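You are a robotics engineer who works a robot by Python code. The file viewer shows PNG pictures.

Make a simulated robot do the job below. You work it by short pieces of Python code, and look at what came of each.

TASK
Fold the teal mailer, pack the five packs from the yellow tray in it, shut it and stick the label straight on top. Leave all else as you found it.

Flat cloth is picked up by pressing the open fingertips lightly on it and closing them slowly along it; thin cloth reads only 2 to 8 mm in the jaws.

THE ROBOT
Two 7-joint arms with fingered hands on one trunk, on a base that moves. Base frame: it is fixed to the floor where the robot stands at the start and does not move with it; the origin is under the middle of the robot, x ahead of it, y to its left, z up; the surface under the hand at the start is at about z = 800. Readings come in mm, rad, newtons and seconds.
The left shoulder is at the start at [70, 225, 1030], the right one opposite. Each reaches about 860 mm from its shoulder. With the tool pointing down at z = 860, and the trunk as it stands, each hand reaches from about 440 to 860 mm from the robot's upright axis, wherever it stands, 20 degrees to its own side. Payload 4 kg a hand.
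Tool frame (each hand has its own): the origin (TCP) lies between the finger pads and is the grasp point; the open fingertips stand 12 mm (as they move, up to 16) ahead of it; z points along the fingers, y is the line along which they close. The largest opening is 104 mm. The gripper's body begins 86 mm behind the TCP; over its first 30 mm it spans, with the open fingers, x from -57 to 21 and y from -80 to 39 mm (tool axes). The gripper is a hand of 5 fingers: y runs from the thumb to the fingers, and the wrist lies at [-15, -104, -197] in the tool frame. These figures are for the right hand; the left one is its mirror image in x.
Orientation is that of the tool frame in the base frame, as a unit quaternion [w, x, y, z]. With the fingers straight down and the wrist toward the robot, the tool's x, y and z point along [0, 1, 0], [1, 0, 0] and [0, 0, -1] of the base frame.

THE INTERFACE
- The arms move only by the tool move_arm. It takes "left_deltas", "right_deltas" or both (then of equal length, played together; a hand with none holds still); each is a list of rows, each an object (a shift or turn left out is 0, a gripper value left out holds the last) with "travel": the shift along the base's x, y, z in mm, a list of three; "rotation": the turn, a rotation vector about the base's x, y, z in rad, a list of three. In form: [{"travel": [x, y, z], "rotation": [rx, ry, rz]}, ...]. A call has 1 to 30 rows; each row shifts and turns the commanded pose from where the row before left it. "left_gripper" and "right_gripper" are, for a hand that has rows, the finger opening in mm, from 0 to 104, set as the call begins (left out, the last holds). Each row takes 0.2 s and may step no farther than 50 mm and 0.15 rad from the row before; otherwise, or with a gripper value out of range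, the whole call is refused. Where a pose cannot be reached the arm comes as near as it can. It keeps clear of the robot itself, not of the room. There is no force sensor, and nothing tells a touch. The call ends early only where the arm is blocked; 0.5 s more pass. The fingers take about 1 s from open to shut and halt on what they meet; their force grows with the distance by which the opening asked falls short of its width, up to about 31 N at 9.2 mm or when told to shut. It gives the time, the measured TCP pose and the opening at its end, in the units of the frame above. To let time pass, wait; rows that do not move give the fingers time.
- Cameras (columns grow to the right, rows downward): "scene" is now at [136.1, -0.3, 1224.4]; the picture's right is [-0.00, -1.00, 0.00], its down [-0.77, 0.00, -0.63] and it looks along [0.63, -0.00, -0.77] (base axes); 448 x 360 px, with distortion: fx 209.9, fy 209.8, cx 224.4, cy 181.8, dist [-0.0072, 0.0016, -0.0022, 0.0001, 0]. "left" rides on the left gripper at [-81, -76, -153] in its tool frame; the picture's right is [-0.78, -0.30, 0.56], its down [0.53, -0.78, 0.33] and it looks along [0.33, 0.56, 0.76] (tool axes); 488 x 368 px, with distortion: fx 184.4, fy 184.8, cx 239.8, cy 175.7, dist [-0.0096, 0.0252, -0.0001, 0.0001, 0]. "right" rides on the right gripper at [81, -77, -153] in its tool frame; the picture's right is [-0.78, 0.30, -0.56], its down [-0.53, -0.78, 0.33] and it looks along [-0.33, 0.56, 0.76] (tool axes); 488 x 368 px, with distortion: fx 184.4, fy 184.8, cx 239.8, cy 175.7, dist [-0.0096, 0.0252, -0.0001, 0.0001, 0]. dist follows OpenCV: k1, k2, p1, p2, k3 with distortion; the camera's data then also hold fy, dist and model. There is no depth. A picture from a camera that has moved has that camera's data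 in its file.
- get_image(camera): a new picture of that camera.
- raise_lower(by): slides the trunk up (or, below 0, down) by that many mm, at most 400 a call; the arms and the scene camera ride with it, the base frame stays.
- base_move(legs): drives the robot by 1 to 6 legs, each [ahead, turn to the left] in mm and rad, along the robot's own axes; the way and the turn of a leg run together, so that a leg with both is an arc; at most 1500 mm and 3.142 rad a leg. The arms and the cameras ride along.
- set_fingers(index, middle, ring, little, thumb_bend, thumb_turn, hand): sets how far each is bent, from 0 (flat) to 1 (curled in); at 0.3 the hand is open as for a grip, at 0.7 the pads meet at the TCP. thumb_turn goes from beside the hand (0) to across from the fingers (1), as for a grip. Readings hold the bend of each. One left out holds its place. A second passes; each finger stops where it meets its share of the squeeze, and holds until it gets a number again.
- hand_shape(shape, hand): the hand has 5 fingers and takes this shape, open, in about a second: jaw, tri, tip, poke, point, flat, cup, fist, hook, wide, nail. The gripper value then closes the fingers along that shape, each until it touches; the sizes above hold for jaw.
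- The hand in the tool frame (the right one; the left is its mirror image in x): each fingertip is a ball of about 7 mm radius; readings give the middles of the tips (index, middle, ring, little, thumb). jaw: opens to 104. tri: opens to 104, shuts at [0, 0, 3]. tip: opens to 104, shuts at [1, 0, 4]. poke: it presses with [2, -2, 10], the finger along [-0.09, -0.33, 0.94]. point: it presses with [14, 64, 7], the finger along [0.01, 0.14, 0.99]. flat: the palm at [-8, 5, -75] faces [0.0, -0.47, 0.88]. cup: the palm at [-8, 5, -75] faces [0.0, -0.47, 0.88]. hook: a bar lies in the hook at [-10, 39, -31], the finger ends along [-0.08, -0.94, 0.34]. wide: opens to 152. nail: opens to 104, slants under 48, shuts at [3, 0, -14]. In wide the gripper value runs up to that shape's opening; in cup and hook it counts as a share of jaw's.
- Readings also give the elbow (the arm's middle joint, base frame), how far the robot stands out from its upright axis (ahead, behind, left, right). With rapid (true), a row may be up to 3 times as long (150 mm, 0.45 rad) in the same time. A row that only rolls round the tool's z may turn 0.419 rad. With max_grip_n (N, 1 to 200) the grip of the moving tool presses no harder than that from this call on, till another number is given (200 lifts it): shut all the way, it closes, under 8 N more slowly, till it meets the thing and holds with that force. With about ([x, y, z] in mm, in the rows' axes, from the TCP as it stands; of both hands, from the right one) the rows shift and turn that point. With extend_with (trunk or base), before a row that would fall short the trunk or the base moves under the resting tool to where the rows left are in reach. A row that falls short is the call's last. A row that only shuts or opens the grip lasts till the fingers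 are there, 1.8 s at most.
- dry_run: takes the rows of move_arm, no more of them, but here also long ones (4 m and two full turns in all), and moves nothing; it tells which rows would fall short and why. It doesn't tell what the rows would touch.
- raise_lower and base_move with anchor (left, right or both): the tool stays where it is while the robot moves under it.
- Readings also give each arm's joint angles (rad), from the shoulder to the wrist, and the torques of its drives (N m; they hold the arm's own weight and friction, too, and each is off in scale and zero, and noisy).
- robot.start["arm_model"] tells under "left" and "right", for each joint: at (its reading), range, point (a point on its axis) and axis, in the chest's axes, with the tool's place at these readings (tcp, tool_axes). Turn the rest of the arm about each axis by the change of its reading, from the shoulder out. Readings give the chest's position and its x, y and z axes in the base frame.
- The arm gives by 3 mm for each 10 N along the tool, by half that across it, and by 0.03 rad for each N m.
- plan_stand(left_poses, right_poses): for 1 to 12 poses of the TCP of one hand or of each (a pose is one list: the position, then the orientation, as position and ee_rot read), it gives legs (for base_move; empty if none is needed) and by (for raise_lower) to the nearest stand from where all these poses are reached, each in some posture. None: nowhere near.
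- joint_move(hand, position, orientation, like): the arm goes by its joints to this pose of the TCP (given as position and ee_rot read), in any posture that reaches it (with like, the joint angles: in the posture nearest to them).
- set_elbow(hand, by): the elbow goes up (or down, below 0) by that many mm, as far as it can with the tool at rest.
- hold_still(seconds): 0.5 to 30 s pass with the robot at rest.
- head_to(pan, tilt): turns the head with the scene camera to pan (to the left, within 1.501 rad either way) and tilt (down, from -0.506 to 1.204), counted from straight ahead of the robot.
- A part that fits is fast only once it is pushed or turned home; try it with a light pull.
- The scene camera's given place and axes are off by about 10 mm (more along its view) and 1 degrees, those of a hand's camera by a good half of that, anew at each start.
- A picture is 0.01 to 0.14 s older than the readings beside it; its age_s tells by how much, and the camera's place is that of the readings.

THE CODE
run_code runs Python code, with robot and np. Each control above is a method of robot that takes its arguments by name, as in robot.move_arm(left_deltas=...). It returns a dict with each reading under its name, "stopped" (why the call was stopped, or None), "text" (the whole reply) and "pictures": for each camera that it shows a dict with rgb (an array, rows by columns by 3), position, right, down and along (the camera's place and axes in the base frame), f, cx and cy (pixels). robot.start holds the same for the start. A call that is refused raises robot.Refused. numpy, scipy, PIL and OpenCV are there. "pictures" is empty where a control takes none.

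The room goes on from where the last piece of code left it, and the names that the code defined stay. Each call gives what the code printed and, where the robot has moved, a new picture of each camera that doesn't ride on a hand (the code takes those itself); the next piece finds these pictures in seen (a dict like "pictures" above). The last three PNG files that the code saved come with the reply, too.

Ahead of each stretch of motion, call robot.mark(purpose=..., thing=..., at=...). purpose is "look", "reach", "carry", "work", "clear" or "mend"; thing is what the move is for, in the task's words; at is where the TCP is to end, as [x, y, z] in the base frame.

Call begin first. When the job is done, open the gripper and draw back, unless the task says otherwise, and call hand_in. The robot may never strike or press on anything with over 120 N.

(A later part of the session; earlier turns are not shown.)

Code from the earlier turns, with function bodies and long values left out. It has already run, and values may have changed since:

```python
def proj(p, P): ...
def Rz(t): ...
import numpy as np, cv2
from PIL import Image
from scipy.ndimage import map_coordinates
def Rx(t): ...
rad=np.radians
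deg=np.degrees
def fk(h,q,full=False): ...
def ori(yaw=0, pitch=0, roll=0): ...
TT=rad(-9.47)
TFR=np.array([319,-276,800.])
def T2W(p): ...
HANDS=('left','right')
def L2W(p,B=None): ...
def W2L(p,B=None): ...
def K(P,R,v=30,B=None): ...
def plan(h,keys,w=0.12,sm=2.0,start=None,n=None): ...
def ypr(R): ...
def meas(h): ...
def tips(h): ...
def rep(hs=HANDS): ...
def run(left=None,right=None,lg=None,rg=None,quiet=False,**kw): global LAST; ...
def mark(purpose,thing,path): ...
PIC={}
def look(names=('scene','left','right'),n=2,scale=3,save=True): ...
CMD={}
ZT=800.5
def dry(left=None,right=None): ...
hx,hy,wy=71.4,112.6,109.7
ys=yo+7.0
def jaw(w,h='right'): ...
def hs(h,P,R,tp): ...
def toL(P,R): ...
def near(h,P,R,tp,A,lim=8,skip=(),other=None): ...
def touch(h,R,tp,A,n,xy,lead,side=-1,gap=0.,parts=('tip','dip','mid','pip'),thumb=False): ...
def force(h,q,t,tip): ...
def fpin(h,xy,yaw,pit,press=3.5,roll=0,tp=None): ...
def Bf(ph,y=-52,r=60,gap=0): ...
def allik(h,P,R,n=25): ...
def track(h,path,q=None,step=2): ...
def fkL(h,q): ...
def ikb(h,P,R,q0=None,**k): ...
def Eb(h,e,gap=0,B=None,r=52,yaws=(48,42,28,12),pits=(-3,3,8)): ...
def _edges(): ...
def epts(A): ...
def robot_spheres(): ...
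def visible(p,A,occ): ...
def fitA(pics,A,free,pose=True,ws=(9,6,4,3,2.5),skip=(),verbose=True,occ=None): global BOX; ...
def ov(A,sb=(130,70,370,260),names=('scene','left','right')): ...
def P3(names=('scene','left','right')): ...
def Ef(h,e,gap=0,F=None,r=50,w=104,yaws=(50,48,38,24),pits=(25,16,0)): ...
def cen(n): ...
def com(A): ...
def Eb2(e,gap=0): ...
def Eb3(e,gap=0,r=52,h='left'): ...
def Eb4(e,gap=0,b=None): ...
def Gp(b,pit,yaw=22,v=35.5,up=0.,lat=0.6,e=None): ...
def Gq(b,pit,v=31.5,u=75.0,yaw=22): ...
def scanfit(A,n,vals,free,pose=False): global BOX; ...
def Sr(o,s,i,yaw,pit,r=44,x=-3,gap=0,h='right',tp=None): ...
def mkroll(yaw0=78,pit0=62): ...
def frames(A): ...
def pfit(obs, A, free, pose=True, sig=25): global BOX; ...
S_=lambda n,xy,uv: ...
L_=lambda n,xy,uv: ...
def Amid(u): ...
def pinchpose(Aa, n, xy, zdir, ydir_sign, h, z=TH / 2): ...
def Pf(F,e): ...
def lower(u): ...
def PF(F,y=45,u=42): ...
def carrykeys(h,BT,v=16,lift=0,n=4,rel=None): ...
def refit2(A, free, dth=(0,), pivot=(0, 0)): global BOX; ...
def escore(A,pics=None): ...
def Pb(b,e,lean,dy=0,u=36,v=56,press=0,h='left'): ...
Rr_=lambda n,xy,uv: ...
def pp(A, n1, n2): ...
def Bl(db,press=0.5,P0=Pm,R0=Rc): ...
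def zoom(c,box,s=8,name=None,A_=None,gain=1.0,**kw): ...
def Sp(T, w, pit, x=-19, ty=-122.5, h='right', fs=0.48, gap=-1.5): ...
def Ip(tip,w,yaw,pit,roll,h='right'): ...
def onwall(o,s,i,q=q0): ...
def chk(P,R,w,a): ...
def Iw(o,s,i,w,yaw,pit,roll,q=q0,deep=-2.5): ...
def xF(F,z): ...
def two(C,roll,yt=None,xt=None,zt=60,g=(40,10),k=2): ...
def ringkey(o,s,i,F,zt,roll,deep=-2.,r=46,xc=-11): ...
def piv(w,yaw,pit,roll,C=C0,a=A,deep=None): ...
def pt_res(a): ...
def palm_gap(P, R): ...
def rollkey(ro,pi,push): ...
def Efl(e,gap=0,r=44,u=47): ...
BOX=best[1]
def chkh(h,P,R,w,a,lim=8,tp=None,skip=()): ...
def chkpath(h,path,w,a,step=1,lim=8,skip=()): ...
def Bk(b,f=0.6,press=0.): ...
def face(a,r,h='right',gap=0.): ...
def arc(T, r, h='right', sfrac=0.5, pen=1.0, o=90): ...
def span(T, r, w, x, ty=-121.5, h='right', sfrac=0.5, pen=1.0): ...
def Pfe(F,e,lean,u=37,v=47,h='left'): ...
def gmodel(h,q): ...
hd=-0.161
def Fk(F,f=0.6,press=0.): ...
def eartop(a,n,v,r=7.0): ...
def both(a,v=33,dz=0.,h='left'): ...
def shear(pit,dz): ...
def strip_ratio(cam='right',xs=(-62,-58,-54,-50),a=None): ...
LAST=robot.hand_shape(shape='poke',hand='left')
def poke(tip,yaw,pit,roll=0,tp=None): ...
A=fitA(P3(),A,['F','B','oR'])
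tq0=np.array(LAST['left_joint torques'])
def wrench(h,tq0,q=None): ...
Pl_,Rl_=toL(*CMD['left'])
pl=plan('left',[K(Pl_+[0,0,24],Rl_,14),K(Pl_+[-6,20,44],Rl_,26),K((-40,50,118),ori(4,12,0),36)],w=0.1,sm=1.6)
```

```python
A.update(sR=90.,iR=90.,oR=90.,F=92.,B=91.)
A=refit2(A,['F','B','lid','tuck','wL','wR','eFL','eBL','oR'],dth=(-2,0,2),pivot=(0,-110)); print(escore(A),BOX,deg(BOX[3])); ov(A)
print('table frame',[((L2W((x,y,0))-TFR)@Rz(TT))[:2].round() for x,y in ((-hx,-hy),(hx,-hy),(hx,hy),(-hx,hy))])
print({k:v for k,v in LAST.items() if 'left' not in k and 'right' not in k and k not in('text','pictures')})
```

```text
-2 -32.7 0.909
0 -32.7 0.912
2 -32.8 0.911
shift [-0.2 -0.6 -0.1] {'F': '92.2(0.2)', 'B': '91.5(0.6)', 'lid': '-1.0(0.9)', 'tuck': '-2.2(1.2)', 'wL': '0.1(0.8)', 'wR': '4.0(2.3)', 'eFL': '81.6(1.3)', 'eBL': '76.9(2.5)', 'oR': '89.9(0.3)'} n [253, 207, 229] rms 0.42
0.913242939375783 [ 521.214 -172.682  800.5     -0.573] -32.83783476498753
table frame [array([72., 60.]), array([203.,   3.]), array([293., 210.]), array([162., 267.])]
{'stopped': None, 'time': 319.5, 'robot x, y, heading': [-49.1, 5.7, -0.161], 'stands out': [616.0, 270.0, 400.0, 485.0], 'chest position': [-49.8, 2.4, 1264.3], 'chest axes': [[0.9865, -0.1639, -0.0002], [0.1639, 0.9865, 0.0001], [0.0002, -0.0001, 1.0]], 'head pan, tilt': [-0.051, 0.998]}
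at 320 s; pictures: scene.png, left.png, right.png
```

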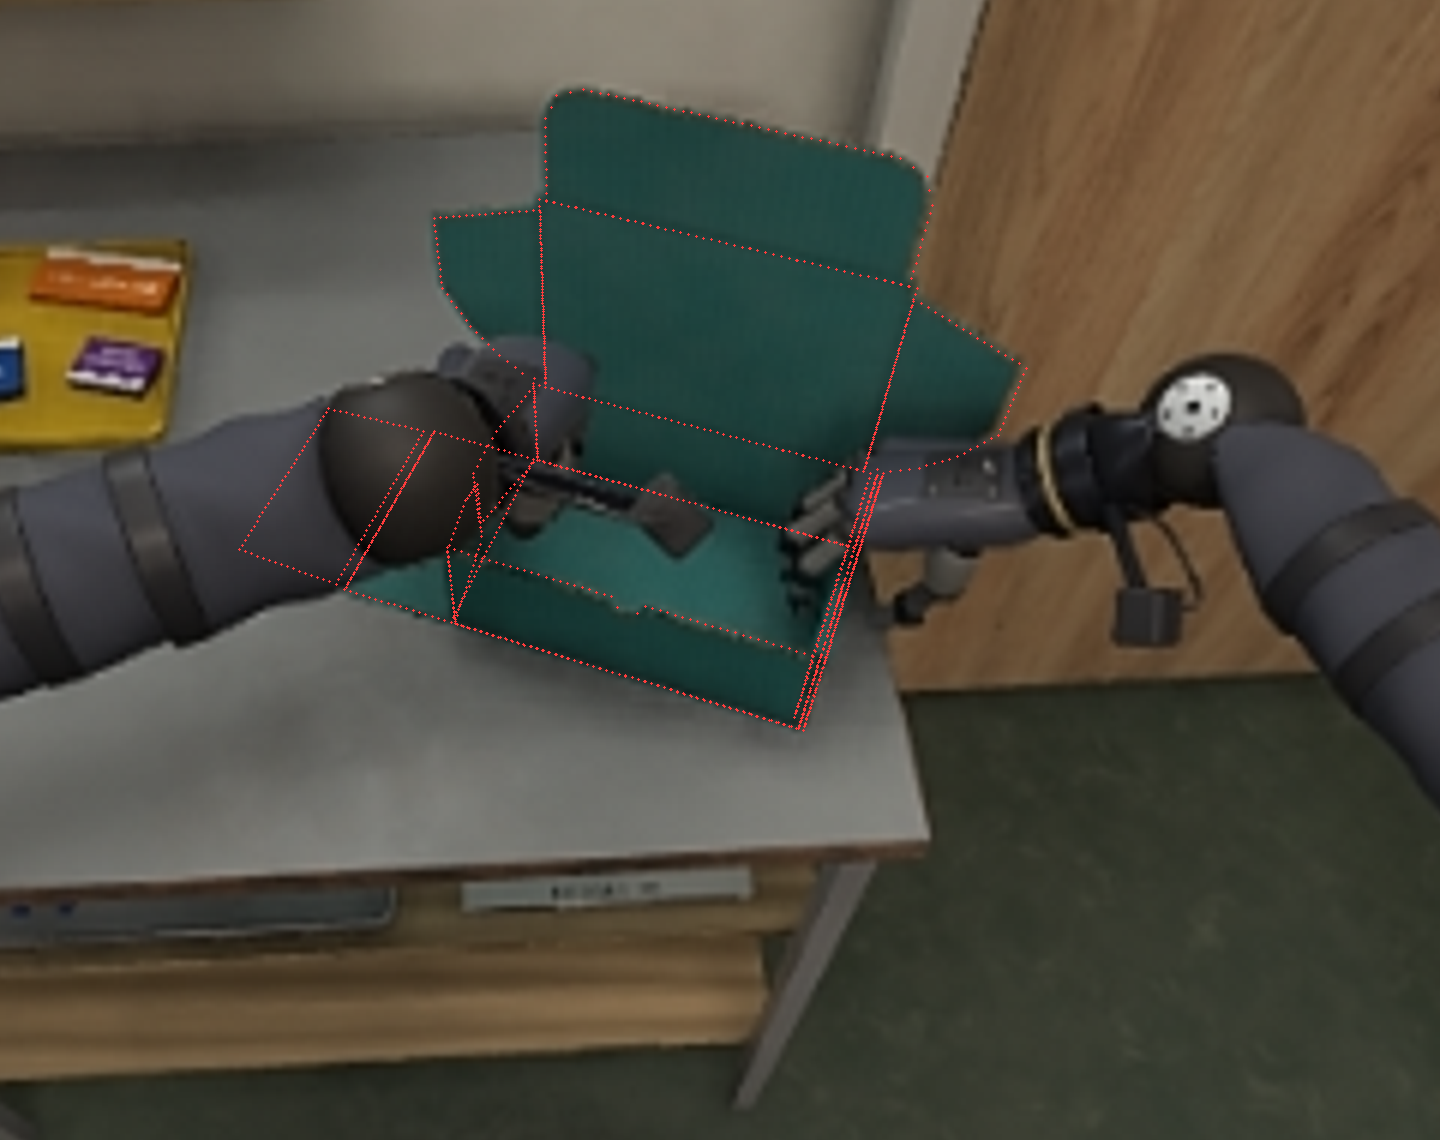

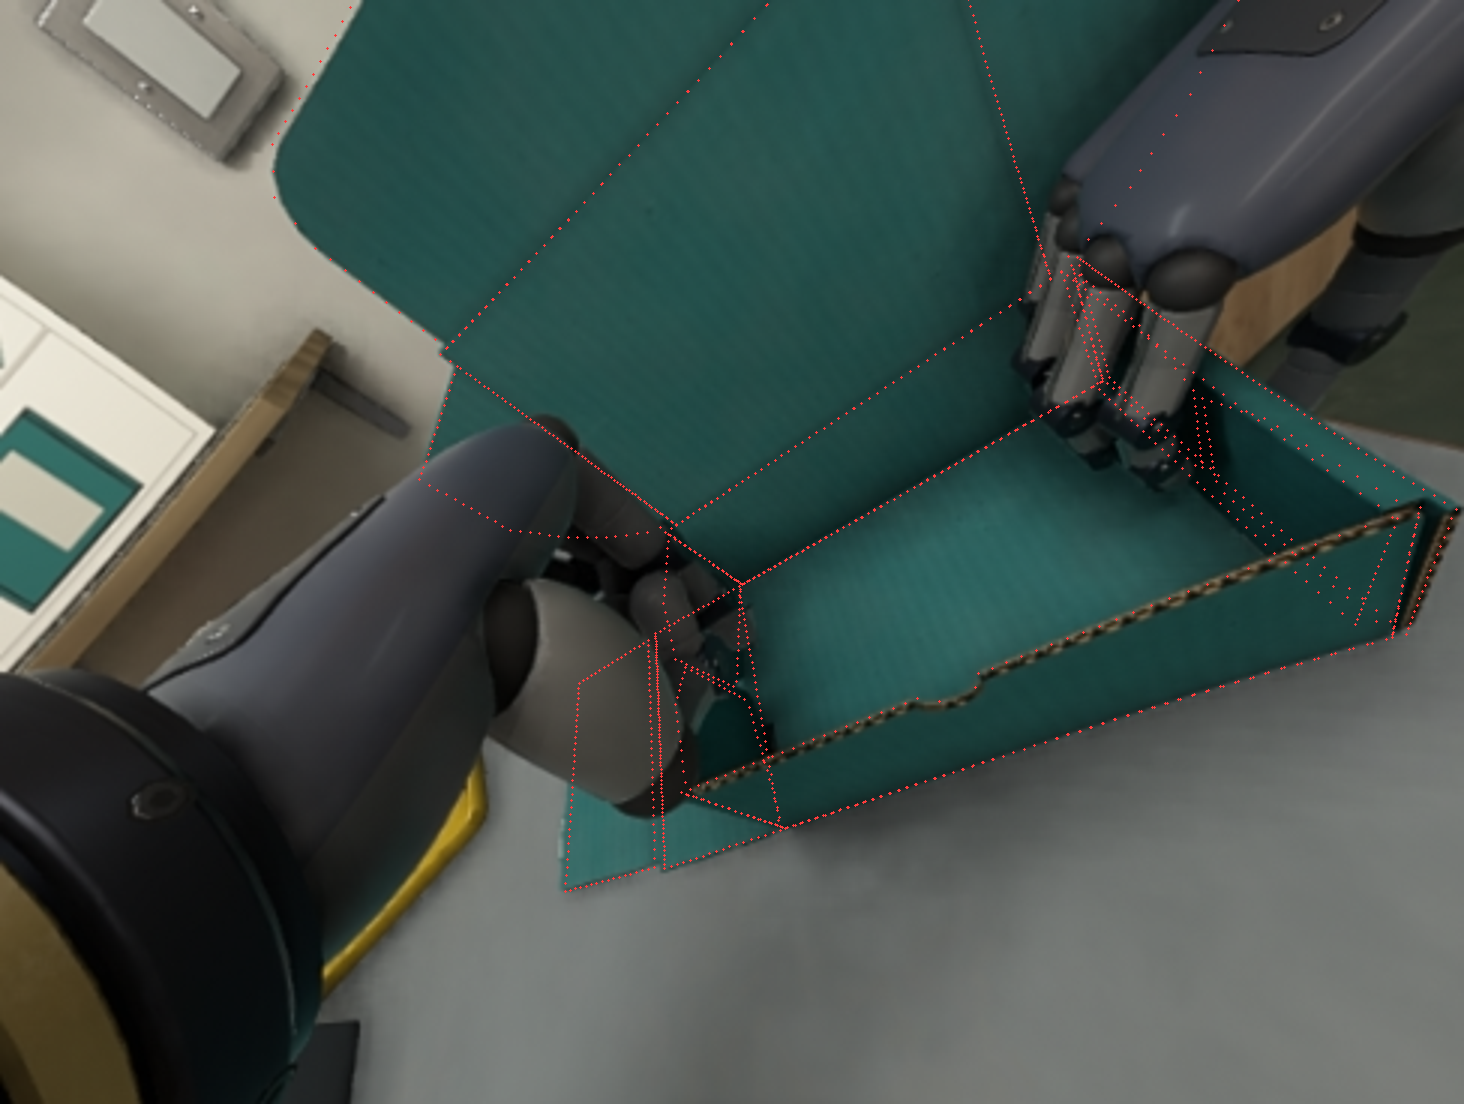

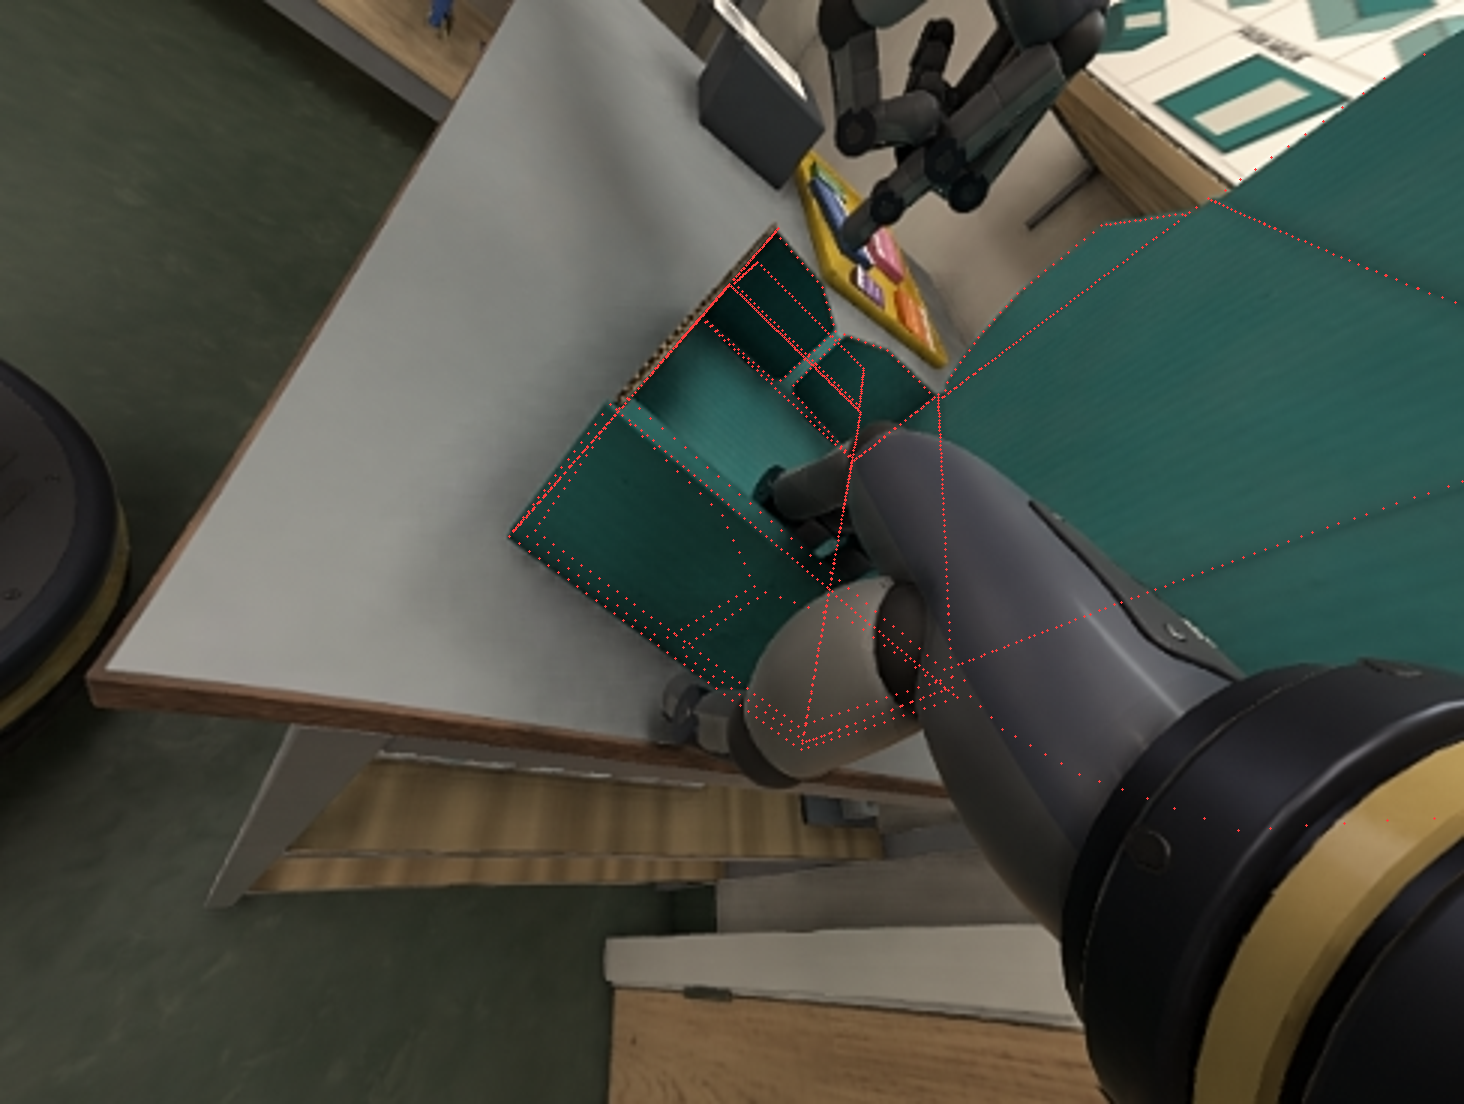

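```python
A.update(oR=90.,wR=3.,lid=-0.8,B=91.3,tuck=-1.5,eFL=84.,eBL=84.)
print(tips('right').round(1),toL(*CMD['right'])[0].round(1))
for pit in (12,16,20):
    for z in (24,28): chkh('right',np.array([3,-115.,z]),ori(96,pit,0),9,A,7,skip=('eFR','eBR'))
BT=np.r_[T2W([190,190,0])[:2],ZT,rad(-6)]; print(BT)
EDGE=np.array([0,-113.75,0.])
def tilt(P,R,phi): Q=Rx(rad(phi)); return EDGE+Q@(np.array(P,float)-EDGE),Q@R
def Atilt(a,phi):
    Q=Rx(rad(phi)); return dict(a,rx=phi,dz=(EDGE-Q@EDGE)[2]),(EDGE-Q@EDGE)[1]
WL=50; tpl=jaw(WL,'left')
def Sl(o,s,i,yaw,pit,r=44,x=-6,gap=0.):
    R=ori(-yaw,pit); return touch('left',R,tpl,dict(A,oL=o,sL=s,iL=i),'iL',(x,ys+r),0,gap=gap),R
seq=[(0,0,0,74,76,25,10),(0,0,0,74,76,25,0),(20,0,0,76,70,19,0),(40,3,2,79,62,12,0),(56,12,9,83,54,5,0),(70,20,16,87,46,0,0),(82,27,23,90,38,0,0),(89,36,33,90,30,0,0),(90,45,44,90,25,0,0)]
DISP=(np.array([130,598,0.]),np.array([290,725,92.]))
def ddist(h,P,R,tp):
    C,r,nm=hs(h,P,R,tp); Q=(C-TFR)@Rz(TT); d=np.linalg.norm(np.maximum(0,np.maximum(DISP[0]-Q,Q-DISP[1])),axis=1)-r; i=d.argmin(); t=Q[:,2]-r; j=t.argmin()
    return 'disp~%s %.0f low~%s %.0f'%(nm[i],d[i],nm[j],t[j])
for o,s,i,yaw,pit,phi,gap in seq:
    P,R=Sl(o,s,i,yaw,pit,gap=gap); a=dict(A,oL=o,sL=s,iL=i); Pw,Rw,_=K(*tilt(P,R,phi),B=BT)
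    print((o,s,i,phi),P.round(),(tpl[0]@R.T+P).round(),[x for x in near('left',P,R,tpl,a,6) if 'TABLE' not in x],ddist('left',Pw,Rw,tpl),'wing',pp(a,'iL','wL')[0],pp(a,'iL','lid')[0])
```

```text
[[  -6.1  -94.5   31.6]
 [  11.   -92.    31.5]
 [  26.9  -90.3   35.8]
 [  42.4  -88.5   48.6]
 [   5.  -138.2   23.6]] [   1.1 -116.5   29. ]
r 9 [96. 12.  0.] [   3. -115.   24.] idx [  -4. -104.   23.] thumb [   4. -127.   19.] ['wR~palm 6', 'oR~tip0 1', 'sR~ph0 1', 'iR~tip0 -6']
r 9 [96. 12.  0.] [   3. -115.   28.] idx [  -4. -104.   27.] thumb [   4. -127.   23.] ['wR~palm 6', 'oR~tip0 1', 'sR~ph0 2', 'iR~tip0 -6']
r 9 [96. 16.  0.] [   3. -115.   24.] idx [  -4. -104.   23.] thumb [   4. -126.   18.] ['wR~palm 5', 'oR~tip0 1', 'sR~ph0 -2', 'iR~tip0 -6']
r 9 [96. 16.  0.] [   3. -115.   28.] idx [  -4. -104.   27.] thumb [   4. -126.   22.] ['wR~palm 5', 'oR~tip0 1', 'sR~ph0 -2', 'iR~tip0 -6']
r 9 [96. 20.  0.] [   3. -115.   24.] idx [  -4. -104.   24.] thumb [   4. -126.   17.] ['wR~palm 4', 'oR~tip0 1', 'sR~ph0 -5', 'iR~tip0 -6']
r 9 [96. 20.  0.] [   3. -115.   28.] idx [  -4. -104.   28.] thumb [   4. -126.   21.] ['wR~palm 4', 'oR~tip0 1', 'sR~ph0 -4', 'iR~tip0 -6']
[ 537.672 -119.85   800.5     -0.105]
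(0, 0, 0, 25) [ -3. 249. -76.] [ -6. 237. -46.] [] disp~wrist -6 low~tip4 50 wing 106.6 114.6
(0, 0, 0, 25) [ -3. 249. -66.] [ -6. 237. -36.] ['iL~pip1 0'] disp~wrist 2 low~tip4 59 wing 106.6 114.6
(20, 0, 0, 19) [ -4. 253.  -8.] [ -6. 238.  21.] ['iL~pip0 0'] disp~wrist 19 low~tip4 78 wing 82.0 95.5
(40, 3, 2, 12) [ -4. 234.  47.] [ -6. 215.  74.] ['iL~mid1 0'] disp~wrist 30 low~tip4 85 wing 54.5 73.1
(56, 12, 9, 5) [ -3. 196.  86.] [ -6. 174. 109.] ['iL~tip0 -0'] disp~wrist 28 low~tip4 79 wing 4.0 52.7
(70, 20, 16, 0) [ -1. 158. 101.] [ -6. 133. 122.] ['iL~tip0 0'] disp~wrist 36 low~tip4 69 wing -1.3 15.3
(82, 27, 23, 0) [ -0. 125. 102.] [ -6.  98. 119.] ['iL~tip1 0'] disp~wrist 85 low~tip4 73 wing -1.8 -0.7
(89, 36, 33, 0) [ -0. 102.  92.] [ -6.  72. 105.] ['iL~tip1 -0'] disp~wrist 123 low~tip4 66 wing -1.8 -1.5
(90, 45, 44, 0) [-0. 94. 78.] [-6. 64. 89.] ['eFL~tip4 2', 'eBL~tip4 1', 'oL~tip4 1', 'iL~tip1 -0'] disp~wrist 138 low~tip4 55 wing -1.8 -1.5
at 320 s; pictures: none, as the robot has not moved
```

```python
BT=np.r_[T2W([185,178,0])[:2],ZT,rad(-6)]; PHI=28
B0=BOX.copy(); PR0,RR0=toL(*CMD['right'])
def boxkey(u,phi,lift=0.,v=16):
    B=B0+(BT-B0)*u; P,R=tilt(PR0,RR0,phi); return K(P+[0,0,lift],R,v,B=B)
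NR=6
us=np.r_[np.zeros(NR),0.02,0.08,0.18,0.31,0.46,0.61,0.75,0.87,0.96,1,1]; ph=np.r_[np.zeros(NR),2,5,8,11,14,17.5,21,24,26.5,28,28]
lf=np.r_[np.zeros(NR),1.5,3,3,3,3,3,3,3,2,1.5,1.5]
pr=[boxkey(u,p,l)[:2] for u,p,l in zip(us,ph,lf)]
Pw,Rw=Sl(0,0,0,68,78,gap=12); Pw=Pw+[-14,42,6]; KW=K(*tilt(Pw,Rw,PHI),B=BT,v=30)
Ri=ori(2,12,0); tj=jaw(104,'left')
keys=[K(np.array([48,128,158.])-Ri@tj[0],Ri,36),K(np.array([76,138,160.])-Ri@tj[0],Ri,20),K(np.array([30,170,175.])-Ri@tj[0],ori(-6,16,0),36)]
mid=(np.array([470,215,1010.]),ori(-52,36,0),42)
pl=plan('left',keys+[mid,KW],w=0.135,sm=1.6); print(len(pl),len(pr))
def chk2(pl,pr,us,ph,wl,a):
    global BOX
    Bs=BOX.copy()
    for i,(P,R) in enumerate(pl):
        j=min(i,len(us)-1); B=B0+(BT-B0)*us[j]; Pl=W2L(P,B); Rl=Rz(-B[3])@R; Pl,Rl=tilt(Pl,Rl,-ph[j]); w=wl(i) if callable(wl) else wl
        print(i,Pl.round(),ypr(Rl),[x for x in near('left',Pl,Rl,jaw(w,'left'),a,25) if 'TABLE' not in x],ddist('left',P,R,jaw(w,'left')))
chk2(pl,pr,us,ph,104,A); dry(pl,pr)
```

```text
18 17
0 [-37.  63. 122.] [ 3.4 12.   0. ] [] disp~cuff 347 low~tip4 101
1 [-26.  90. 132.] [ 2.8 12.   0. ] [] disp~cuff 331 low~tip4 111
2 [-14. 119. 144.] [ 2.3 12.   0. ] ['lid~dip0 20', 'wL~dip1 14'] disp~cuff 316 low~tip4 122
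3 [  2. 136. 149.] [ 2. 12.  0.] ['lid~pip0 21', 'wL~dip1 -2'] disp~cuff 311 low~tip4 128
4 [  7. 147. 153.] [ 0.5 12.7 -0. ] ['wL~dip1 -6'] disp~cuff 303 low~tip4 131
5 [-14. 164. 161.] [-3.4 14.8 -0.1] ['wL~dip1 16'] disp~tip4 278 low~tip4 137
6 [-44. 189. 159.] [-7.4 17.9 -2.2] [] disp~tip4 247 low~tip4 142
7 [-73. 217. 148.] [-11.3  21.7  -5.3] [] disp~tip4 216 low~tip4 146
8 [-96. 247. 134.] [-16.2  26.1  -8.2] [] disp~tip4 186 low~tip4 150
9 [-113.  279.  117.] [-22.   31.2 -10.8] [] disp~tip4 160 low~tip4 154
10 [-125.  313.   97.] [-28.5  36.9 -12.8] [] disp~tip4 141 low~tip4 158
11 [-134.  349.   68.] [-35.1  43.4 -14.7] [] disp~tip4 131 low~tip4 162
12 [-125.  370.   31.] [-42.7  50.9 -15.3] [] disp~tip4 123 low~tip4 158
13 [-95. 360.  -6.] [-51.2  59.1 -13.4] [] disp~tip4 104 low~tip4 140
14 [-63. 339. -37.] [-58.5  66.8 -10.1] [] disp~tip4 90 low~tip4 119
15 [-40. 316. -59.] [-63.7  72.9  -5.8] [] disp~tip_ip 84 low~tip4 98
16 [-24. 298. -67.] [-66.9  76.6  -1.7] ['iL~tip0 13'] disp~cuff 61 low~tip4 80
17 [-18. 290. -71.] [-68.  78.   0.] ['iL~tip0 10'] disp~cuff 51 low~tip4 73
dry 18 rows: right hand would fall short: row 14, 15 (row 14: the arm is stretched; short by 9.0 mm and 0.07 rad; the last pose is in reach with the trunk moved by -150.0 mm; with extend_with the robot looks for a place from which the rows are in reach)
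at 320 s; pictures: scene
```

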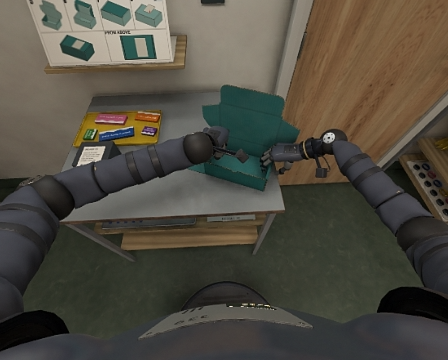

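```python
look(('scene',),n=12,save=False); p=PIC['scene']
def W2T(P): return (np.array(P,float)-TFR)@Rz(TT)
def topview(p,x0,x1,y0,y1,z,s=3,name='a',gain=1.2):
    xs=np.arange(x1,x0,-1/s); ys_=np.arange(y1,y0,-1/s); X,Y=np.meshgrid(xs,ys_,indexing='ij')
    W=np.stack([X,Y,np.full(X.shape,z-800.)],-1).reshape(-1,3)@Rz(TT).T+TFR; uv=proj(p,W)
    im=np.stack([map_coordinates(p['rgb'][...,c].astype(float),[uv[:,1],uv[:,0]],order=3,mode='constant') for c in range(3)],-1).reshape(X.shape+(3,))
    im=np.ascontiguousarray(np.clip(255*(np.clip(im,0,255)/255*gain)**0.85,0,255).astype(np.uint8))
    for x in range(int(np.ceil(x0/50)*50),int(x1),50): cv2.line(im,(0,int((x1-x)*s)),(14,int((x1-x)*s)),(255,255,255),1); cv2.putText(im,str(x),(16,int((x1-x)*s)+4),0,0.45,(255,255,255),1)
    for y in range(int(np.ceil(y0/50)*50),int(y1),50): cv2.line(im,(int((y1-y)*s),0),(int((y1-y)*s),14),(255,255,255),1); cv2.putText(im,str(y),(int((y1-y)*s)-14,28),0,0.45,(255,255,255),1)
    if name: Image.fromarray(im).save(name+'.png')
    return im
topview(p,100,560,420,860,825,s=2.6); zoom('scene',(60,100,180,185),10,name='b',gain=1.2)
print(W2T([-49.1,5.7,0]))
```

```text
[-409.432  217.297 -800.   ]
at 320 s; pictures: a.png, b.png
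```

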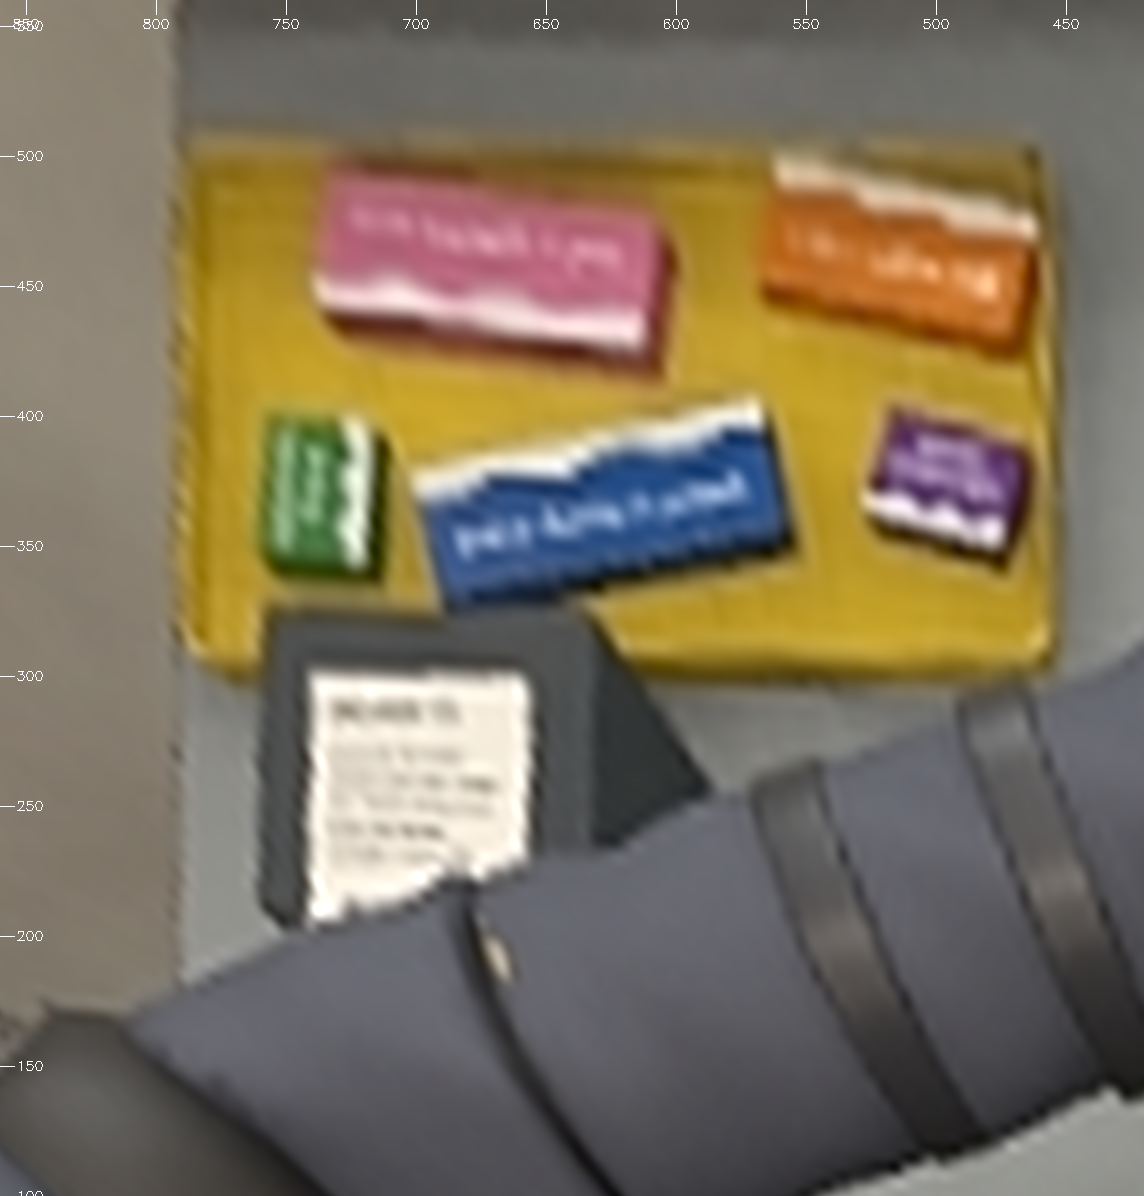

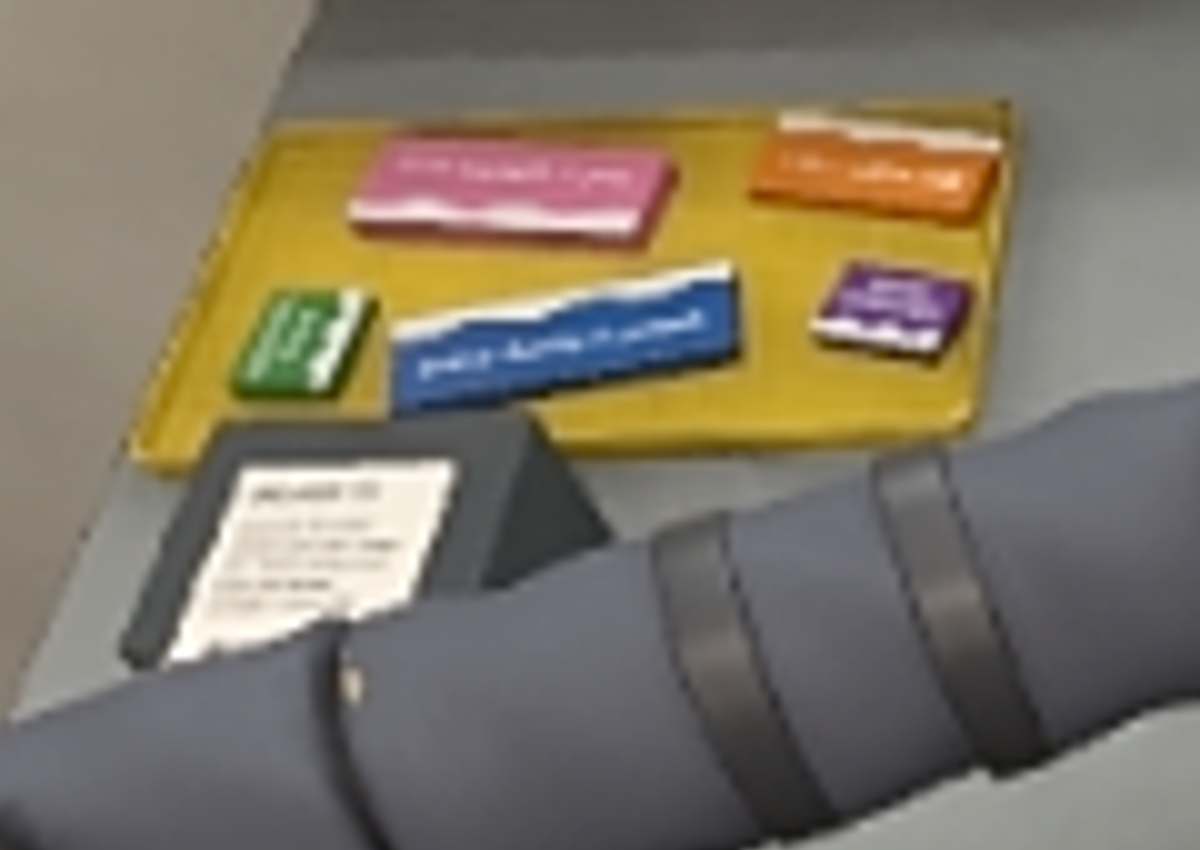

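```python
robot.mark(purpose='reach',thing='teal mailer: left side flap',at=[float(round(x)) for x in KW[0]])
before={h:meas(h) for h in HANDS}
LAST=robot.raise_lower(by=-110,anchor='both'); print(LAST['text'][:300]); print(LAST['chest position'])
for h in HANDS: print(h,(meas(h)[0]-before[h][0]).round(1))
LAST=robot.hand_shape(shape='jaw',hand='left'); rep()
look(n=4,save=False); A=fitA(P3(),A,['F','B','lid','wL','eFL','eBL']); print(escore(A),BOX,deg(BOX[3])); ov(A,sb=(110,40,370,240),names=('scene','left'))
```

```text
time: 321.7
left_position: [515.9, -108.0, 918.3]
left_ee_rot: [0.093, 0.858, 0.502, 0.052]
left_gripper_width: 0.0
left_shape: poke
left_bend: [0.71, 0.93, 0.95, 0.96, 1.0, 1.0]
left_fingertips: [[-3.2, -0.1, 3.2], [8.2, -2.9, -47.0], [24.2, -7.4, -55.2], [37.1, -7.4, -61.7], [-6.5, -3.8, -41.6]]
l
[-50.1, 3.2, 1157.3]
left [ 0.6 -1.3  1.5]
right [-0.3  0.8 -0.1]
t 322.6 stopped: None
  left at [-40.   51.6 116.9] ypr [ 3.5 12.2 -0.2] err [ 0.7 -1.5 -1.1] rot [-0.004 -0.004 -0.002] w 96.3
    q [1.136, 0.405, -1.274, 1.833, 0.492, -1.288, 1.016] tq [21.41, -0.28, 8.92, 3.37, -0.94, 0.6, -0.11] elbow [-386.  290.  230.]
  right at [   2.  -117.1   29.7] ypr [96.7 12.  -0. ] err [ 0.9 -0.6  0.7] rot [ 0.001 -0.001  0.   ] w 31.9
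    q [0.628, 0.73, -0.586, 1.534, 1.576, -1.196, -0.951] tq [15.36, 5.22, 3.96, 4.37, 0.76, 0.42, -0.02] elbow [-188. -469.  161.]
shift [-0.3 -0.2 -0. ] {'F': '92.4(0.2)', 'B': '91.3(0.5)', 'lid': '-0.7(0.7)', 'wL': '0.3(0.6)', 'eFL': '84.7(0.6)', 'eBL': '79.5(0.8)'} n [288, 209, 224] rms 0.41
0.9201239071829576 [ 520.915 -172.671  800.5     -0.574] -32.883439699905615
at 323 s; pictures: scene, scene.png, left.png
```

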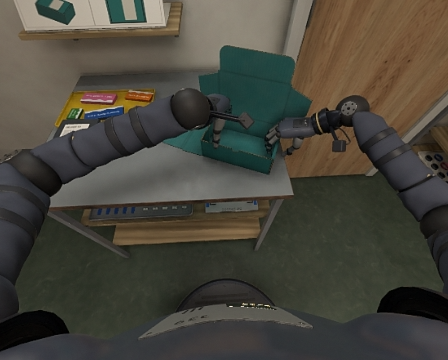

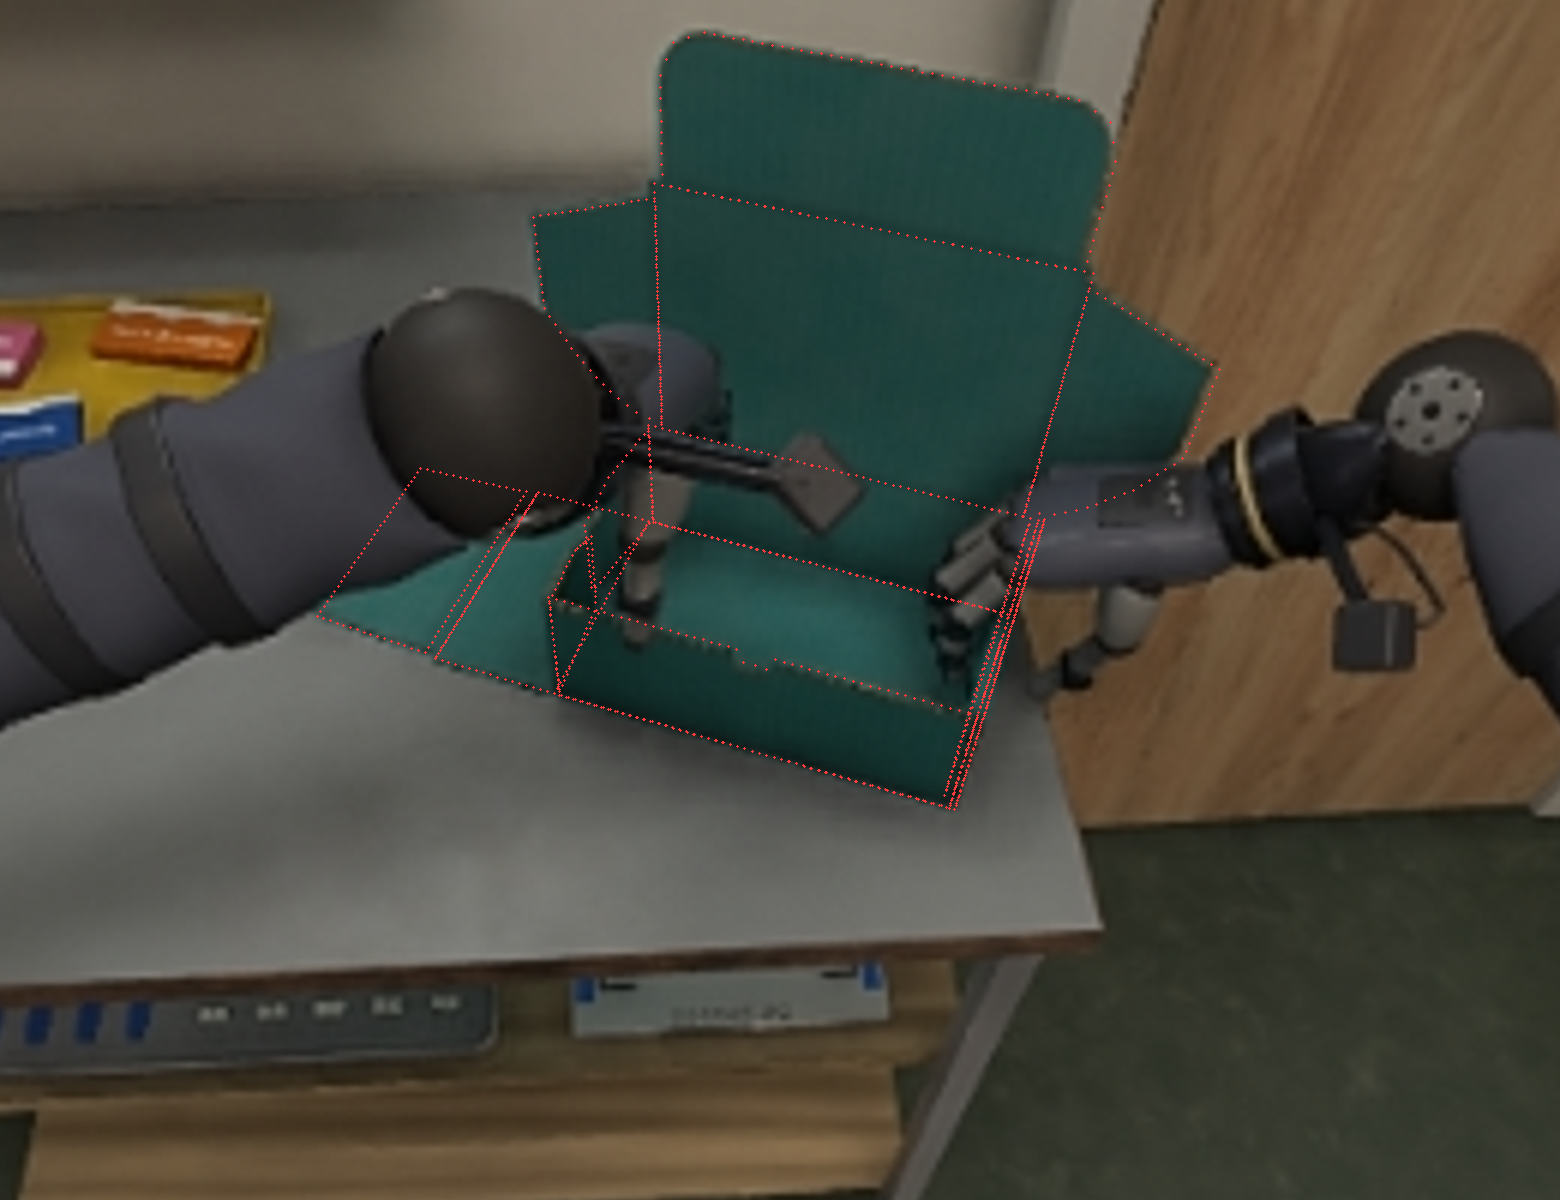

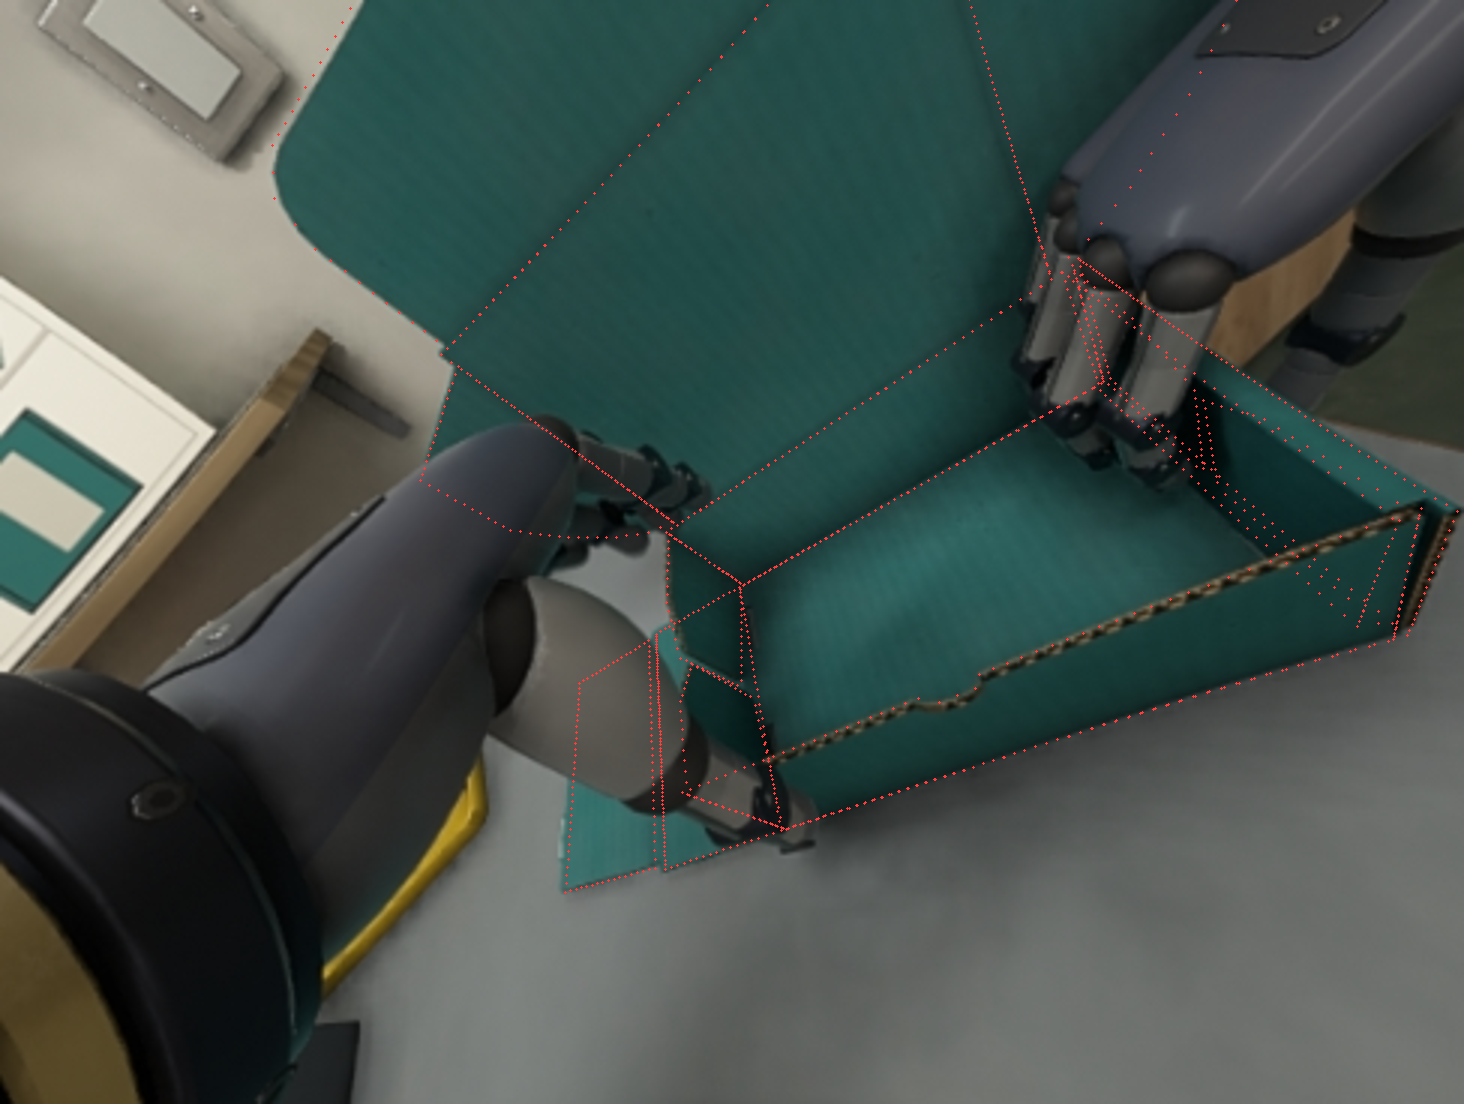

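```python
BT=np.r_[T2W([168,180,0])[:2],ZT,rad(-7)]; PHI=27
B0=BOX.copy(); PR0,RR0=toL(*CMD['right']); PR0=PR0+[0,0.5,0]
Pw,Rw=Sl(0,0,0,68,78,gap=12); Pw=Pw+[-14,42,6]; KW=K(*tilt(Pw,Rw,PHI),B=BT,v=30)
Ri=ori(2,12,0)
keys=[K((6,126,140),Ri,36),K((31,136,138),Ri,20),K((6,146,90),ori(0,6,0),30),K((0,140,52),ori(0,4,0),26),K((0,108,50),ori(0,4,0),16),K((-8,150,70),ori(-8,8,0),30)]
mid=(np.array([480,170,960.]),ori(-56,34,0),44)
pl=plan('left',keys+[mid,KW],w=0.14,sm=1.4); NR=11
us=np.r_[np.zeros(NR),0.02,0.08,0.18,0.31,0.46,0.61,0.75,0.87,0.96,1,1]; ph=np.r_[np.zeros(NR),2,5,8,11,14,17.5,21,24,26,27,27]
lf=np.r_[np.zeros(NR),1.5,3,3,3,3,3,3,3,2,1.5,1.5]
pr=[boxkey(u,p,l)[:2] for u,p,l in zip(us,ph,lf)]; print(len(pl),len(pr))
chk2(pl,pr,us,ph,lambda i:max(50,90-20*i),A); dry(pl,pr)
```

```text
22 22
0 [-33.  64. 121.] [ 3.4 12.   0. ] [] disp~cuff 347 low~tip4 101
1 [-16.  91. 129.] [ 2.8 12.   0. ] [] disp~cuff 333 low~tip4 111
2 [  2. 118. 137.] [ 2.2 12.  -0. ] ['lid~pip0 17', 'wL~pip1 12'] disp~wrist 319 low~tip4 121
3 [ 20. 132. 138.] [ 2.  11.9  0. ] ['lid~pip0 11', 'tuck~ph0 25', 'wL~pip1 -6'] disp~wrist 314 low~tip4 122
4 [ 24. 138. 126.] [ 1.5 10.4  0. ] ['lid~pip0 16', 'wL~pip1 -11'] disp~wrist 305 low~tip4 110
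5 [ 12. 143. 100.] [0.5 7.4 0. ] ['lid~pip0 23', 'wL~pip1 -1'] disp~wrist 288 low~tip4 87
6 [  4. 144.  75.] [0.  5.2 0. ] ['eFL~tip4 21', 'eBL~tip0 14', 'wL~pip1 6'] disp~wrist 276 low~tip4 62
7 [  1. 137.  56.] [-0.   4.2  0. ] ['B~pip0 23', 'lid~pip0 23', 'eFL~tip_ip 13', 'eBL~dip0 4', 'wL~pip1 11'] disp~wrist 272 low~tip4 44
8 [ -0. 123.  51.] [0. 4. 0.] ['F~tmcp 16', 'B~pip0 17', 'lid~pip0 16', 'eFL~tip_ip -1', 'eBL~dip0 -9', 'wL~pip1 10'] disp~wrist 282 low~tip4 39
9 [ -1. 117.  53.] [-1.2  4.6 -0. ] ['F~tmcp 15', 'B~pip1 19', 'lid~pip0 16', 'eFL~tip_ip -6', 'eBL~dip0 -2', 'wL~pip1 11'] disp~wrist 284 low~tip4 41
10 [ -6. 136.  64.] [-5.4  6.7 -0.1] ['eFL~tip_ip 17', 'eBL~tip0 1', 'wL~pip1 16'] disp~wrist 260 low~tip4 50
11 [-24. 161.  68.] [-9.7 10.5 -2.3] ['eBL~tip0 24'] disp~wrist 228 low~tip4 62
12 [-53. 185.  67.] [-13.9  15.7  -5.5] [] disp~wrist 200 low~tip4 75
13 [-76. 211.  63.] [-19.2  21.6  -8.4] [] disp~cuff 179 low~tip4 88
14 [-94. 240.  56.] [-25.4  28.1 -10.8] [] disp~cuff 158 low~tip4 100
15 [-106.  271.   46.] [-32.3  35.2 -12.5] [] disp~cuff 148 low~tip4 113
16 [-114.  304.   28.] [-39.4  43.2 -13.9] [] disp~tip_ip 133 low~tip4 125
17 [-98. 318.  -1.] [-47.6  52.4 -13.4] [] disp~tip_ip 121 low~tip4 124
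18 [-68. 311. -32.] [-55.9  61.8 -10.7] ['iL~tip0 24'] disp~tmcp 105 low~tip4 113
19 [-41. 302. -54.] [-62.5  69.9  -6.4] [] disp~cuff 81 low~tip4 101
20 [-23. 293. -68.] [-66.8  76.   -1.9] [] disp~cuff 55 low~tip4 90
21 [-18. 290. -71.] [-68.  78.   0.] [] disp~cuff 45 low~tip4 86
dry 22 rows: every row is in reach
at 325 s; pictures: scene
```

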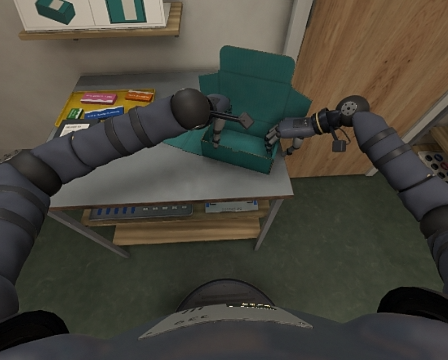

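```python
mark('work','teal mailer: tip it to get under the left side flap',pl)
run(left=pl,right=pr,lg=50,rg=0,max_grip_n=200)
BOXF=BT.copy()   # frame of the box when it is set flat again
a,dy=Atilt(dict(A,lid=-4,wL=-4,eBL=85),PHI); a['dz']+=1.5; BOX=np.r_[L2W((0,dy,0),BT),BT[3]]
look(n=4,save=False); A=refit2(a,['rx','ry','dz','lid','wL','oL','eFL','eBL'],dth=(-6,-3,0,3),pivot=(0,-110)); print(escore(A),deg(BOX[3])); ov(A,sb=(60,20,370,240))
```

```text
t 330.0 stopped: None
  left at [-167.9  277.   118.7] ypr [-44.1  53.    9.8] err [ 0.9 -1.2 -1.8] rot [-0.004 -0.003  0.002] w 50.0
    q [0.386, 0.929, -0.429, 1.478, 2.564, -1.007, -1.763] tq [14.62, 13.41, 7.43, 4.71, 0.69, 0.02, -0.07] elbow [-617.  348.  172.]
  right at [ 28.3 -80.3  28.1] ypr [121.8  38.8  -3.5] err [ 1.6 -0.7  1.7] rot [ 0.004 -0.007 -0.002] w 6.3
    q [0.892, 0.394, -0.518, 0.637, 1.944, -1.7, -1.805] tq [19.52, 2.85, 1.63, 4.75, 1.02, -0.46, 0.08] elbow [-141. -350.  175.]
-6 -12.3 0.71
-3 -11.1 0.69
0 -10.3 0.658
3 -10.2 0.654
shift [ 0.3 -6.7 -0.8] {'rx': '24.0(0.1)', 'ry': '1.9(0.1)', 'dz': '47.9(0.2)', 'lid': '-1.4(0.2)', 'wL': '-1.2(0.5)', 'oL': '0.9(0.2)', 'eFL': '85.5(0.9)', 'eBL': '80.6(0.7)'} n [396, 287, 197] rms 0.45
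0.9308510683888014 -13.055212638719322
at 330 s; pictures: scene, scene.png, left.png, right.png
```

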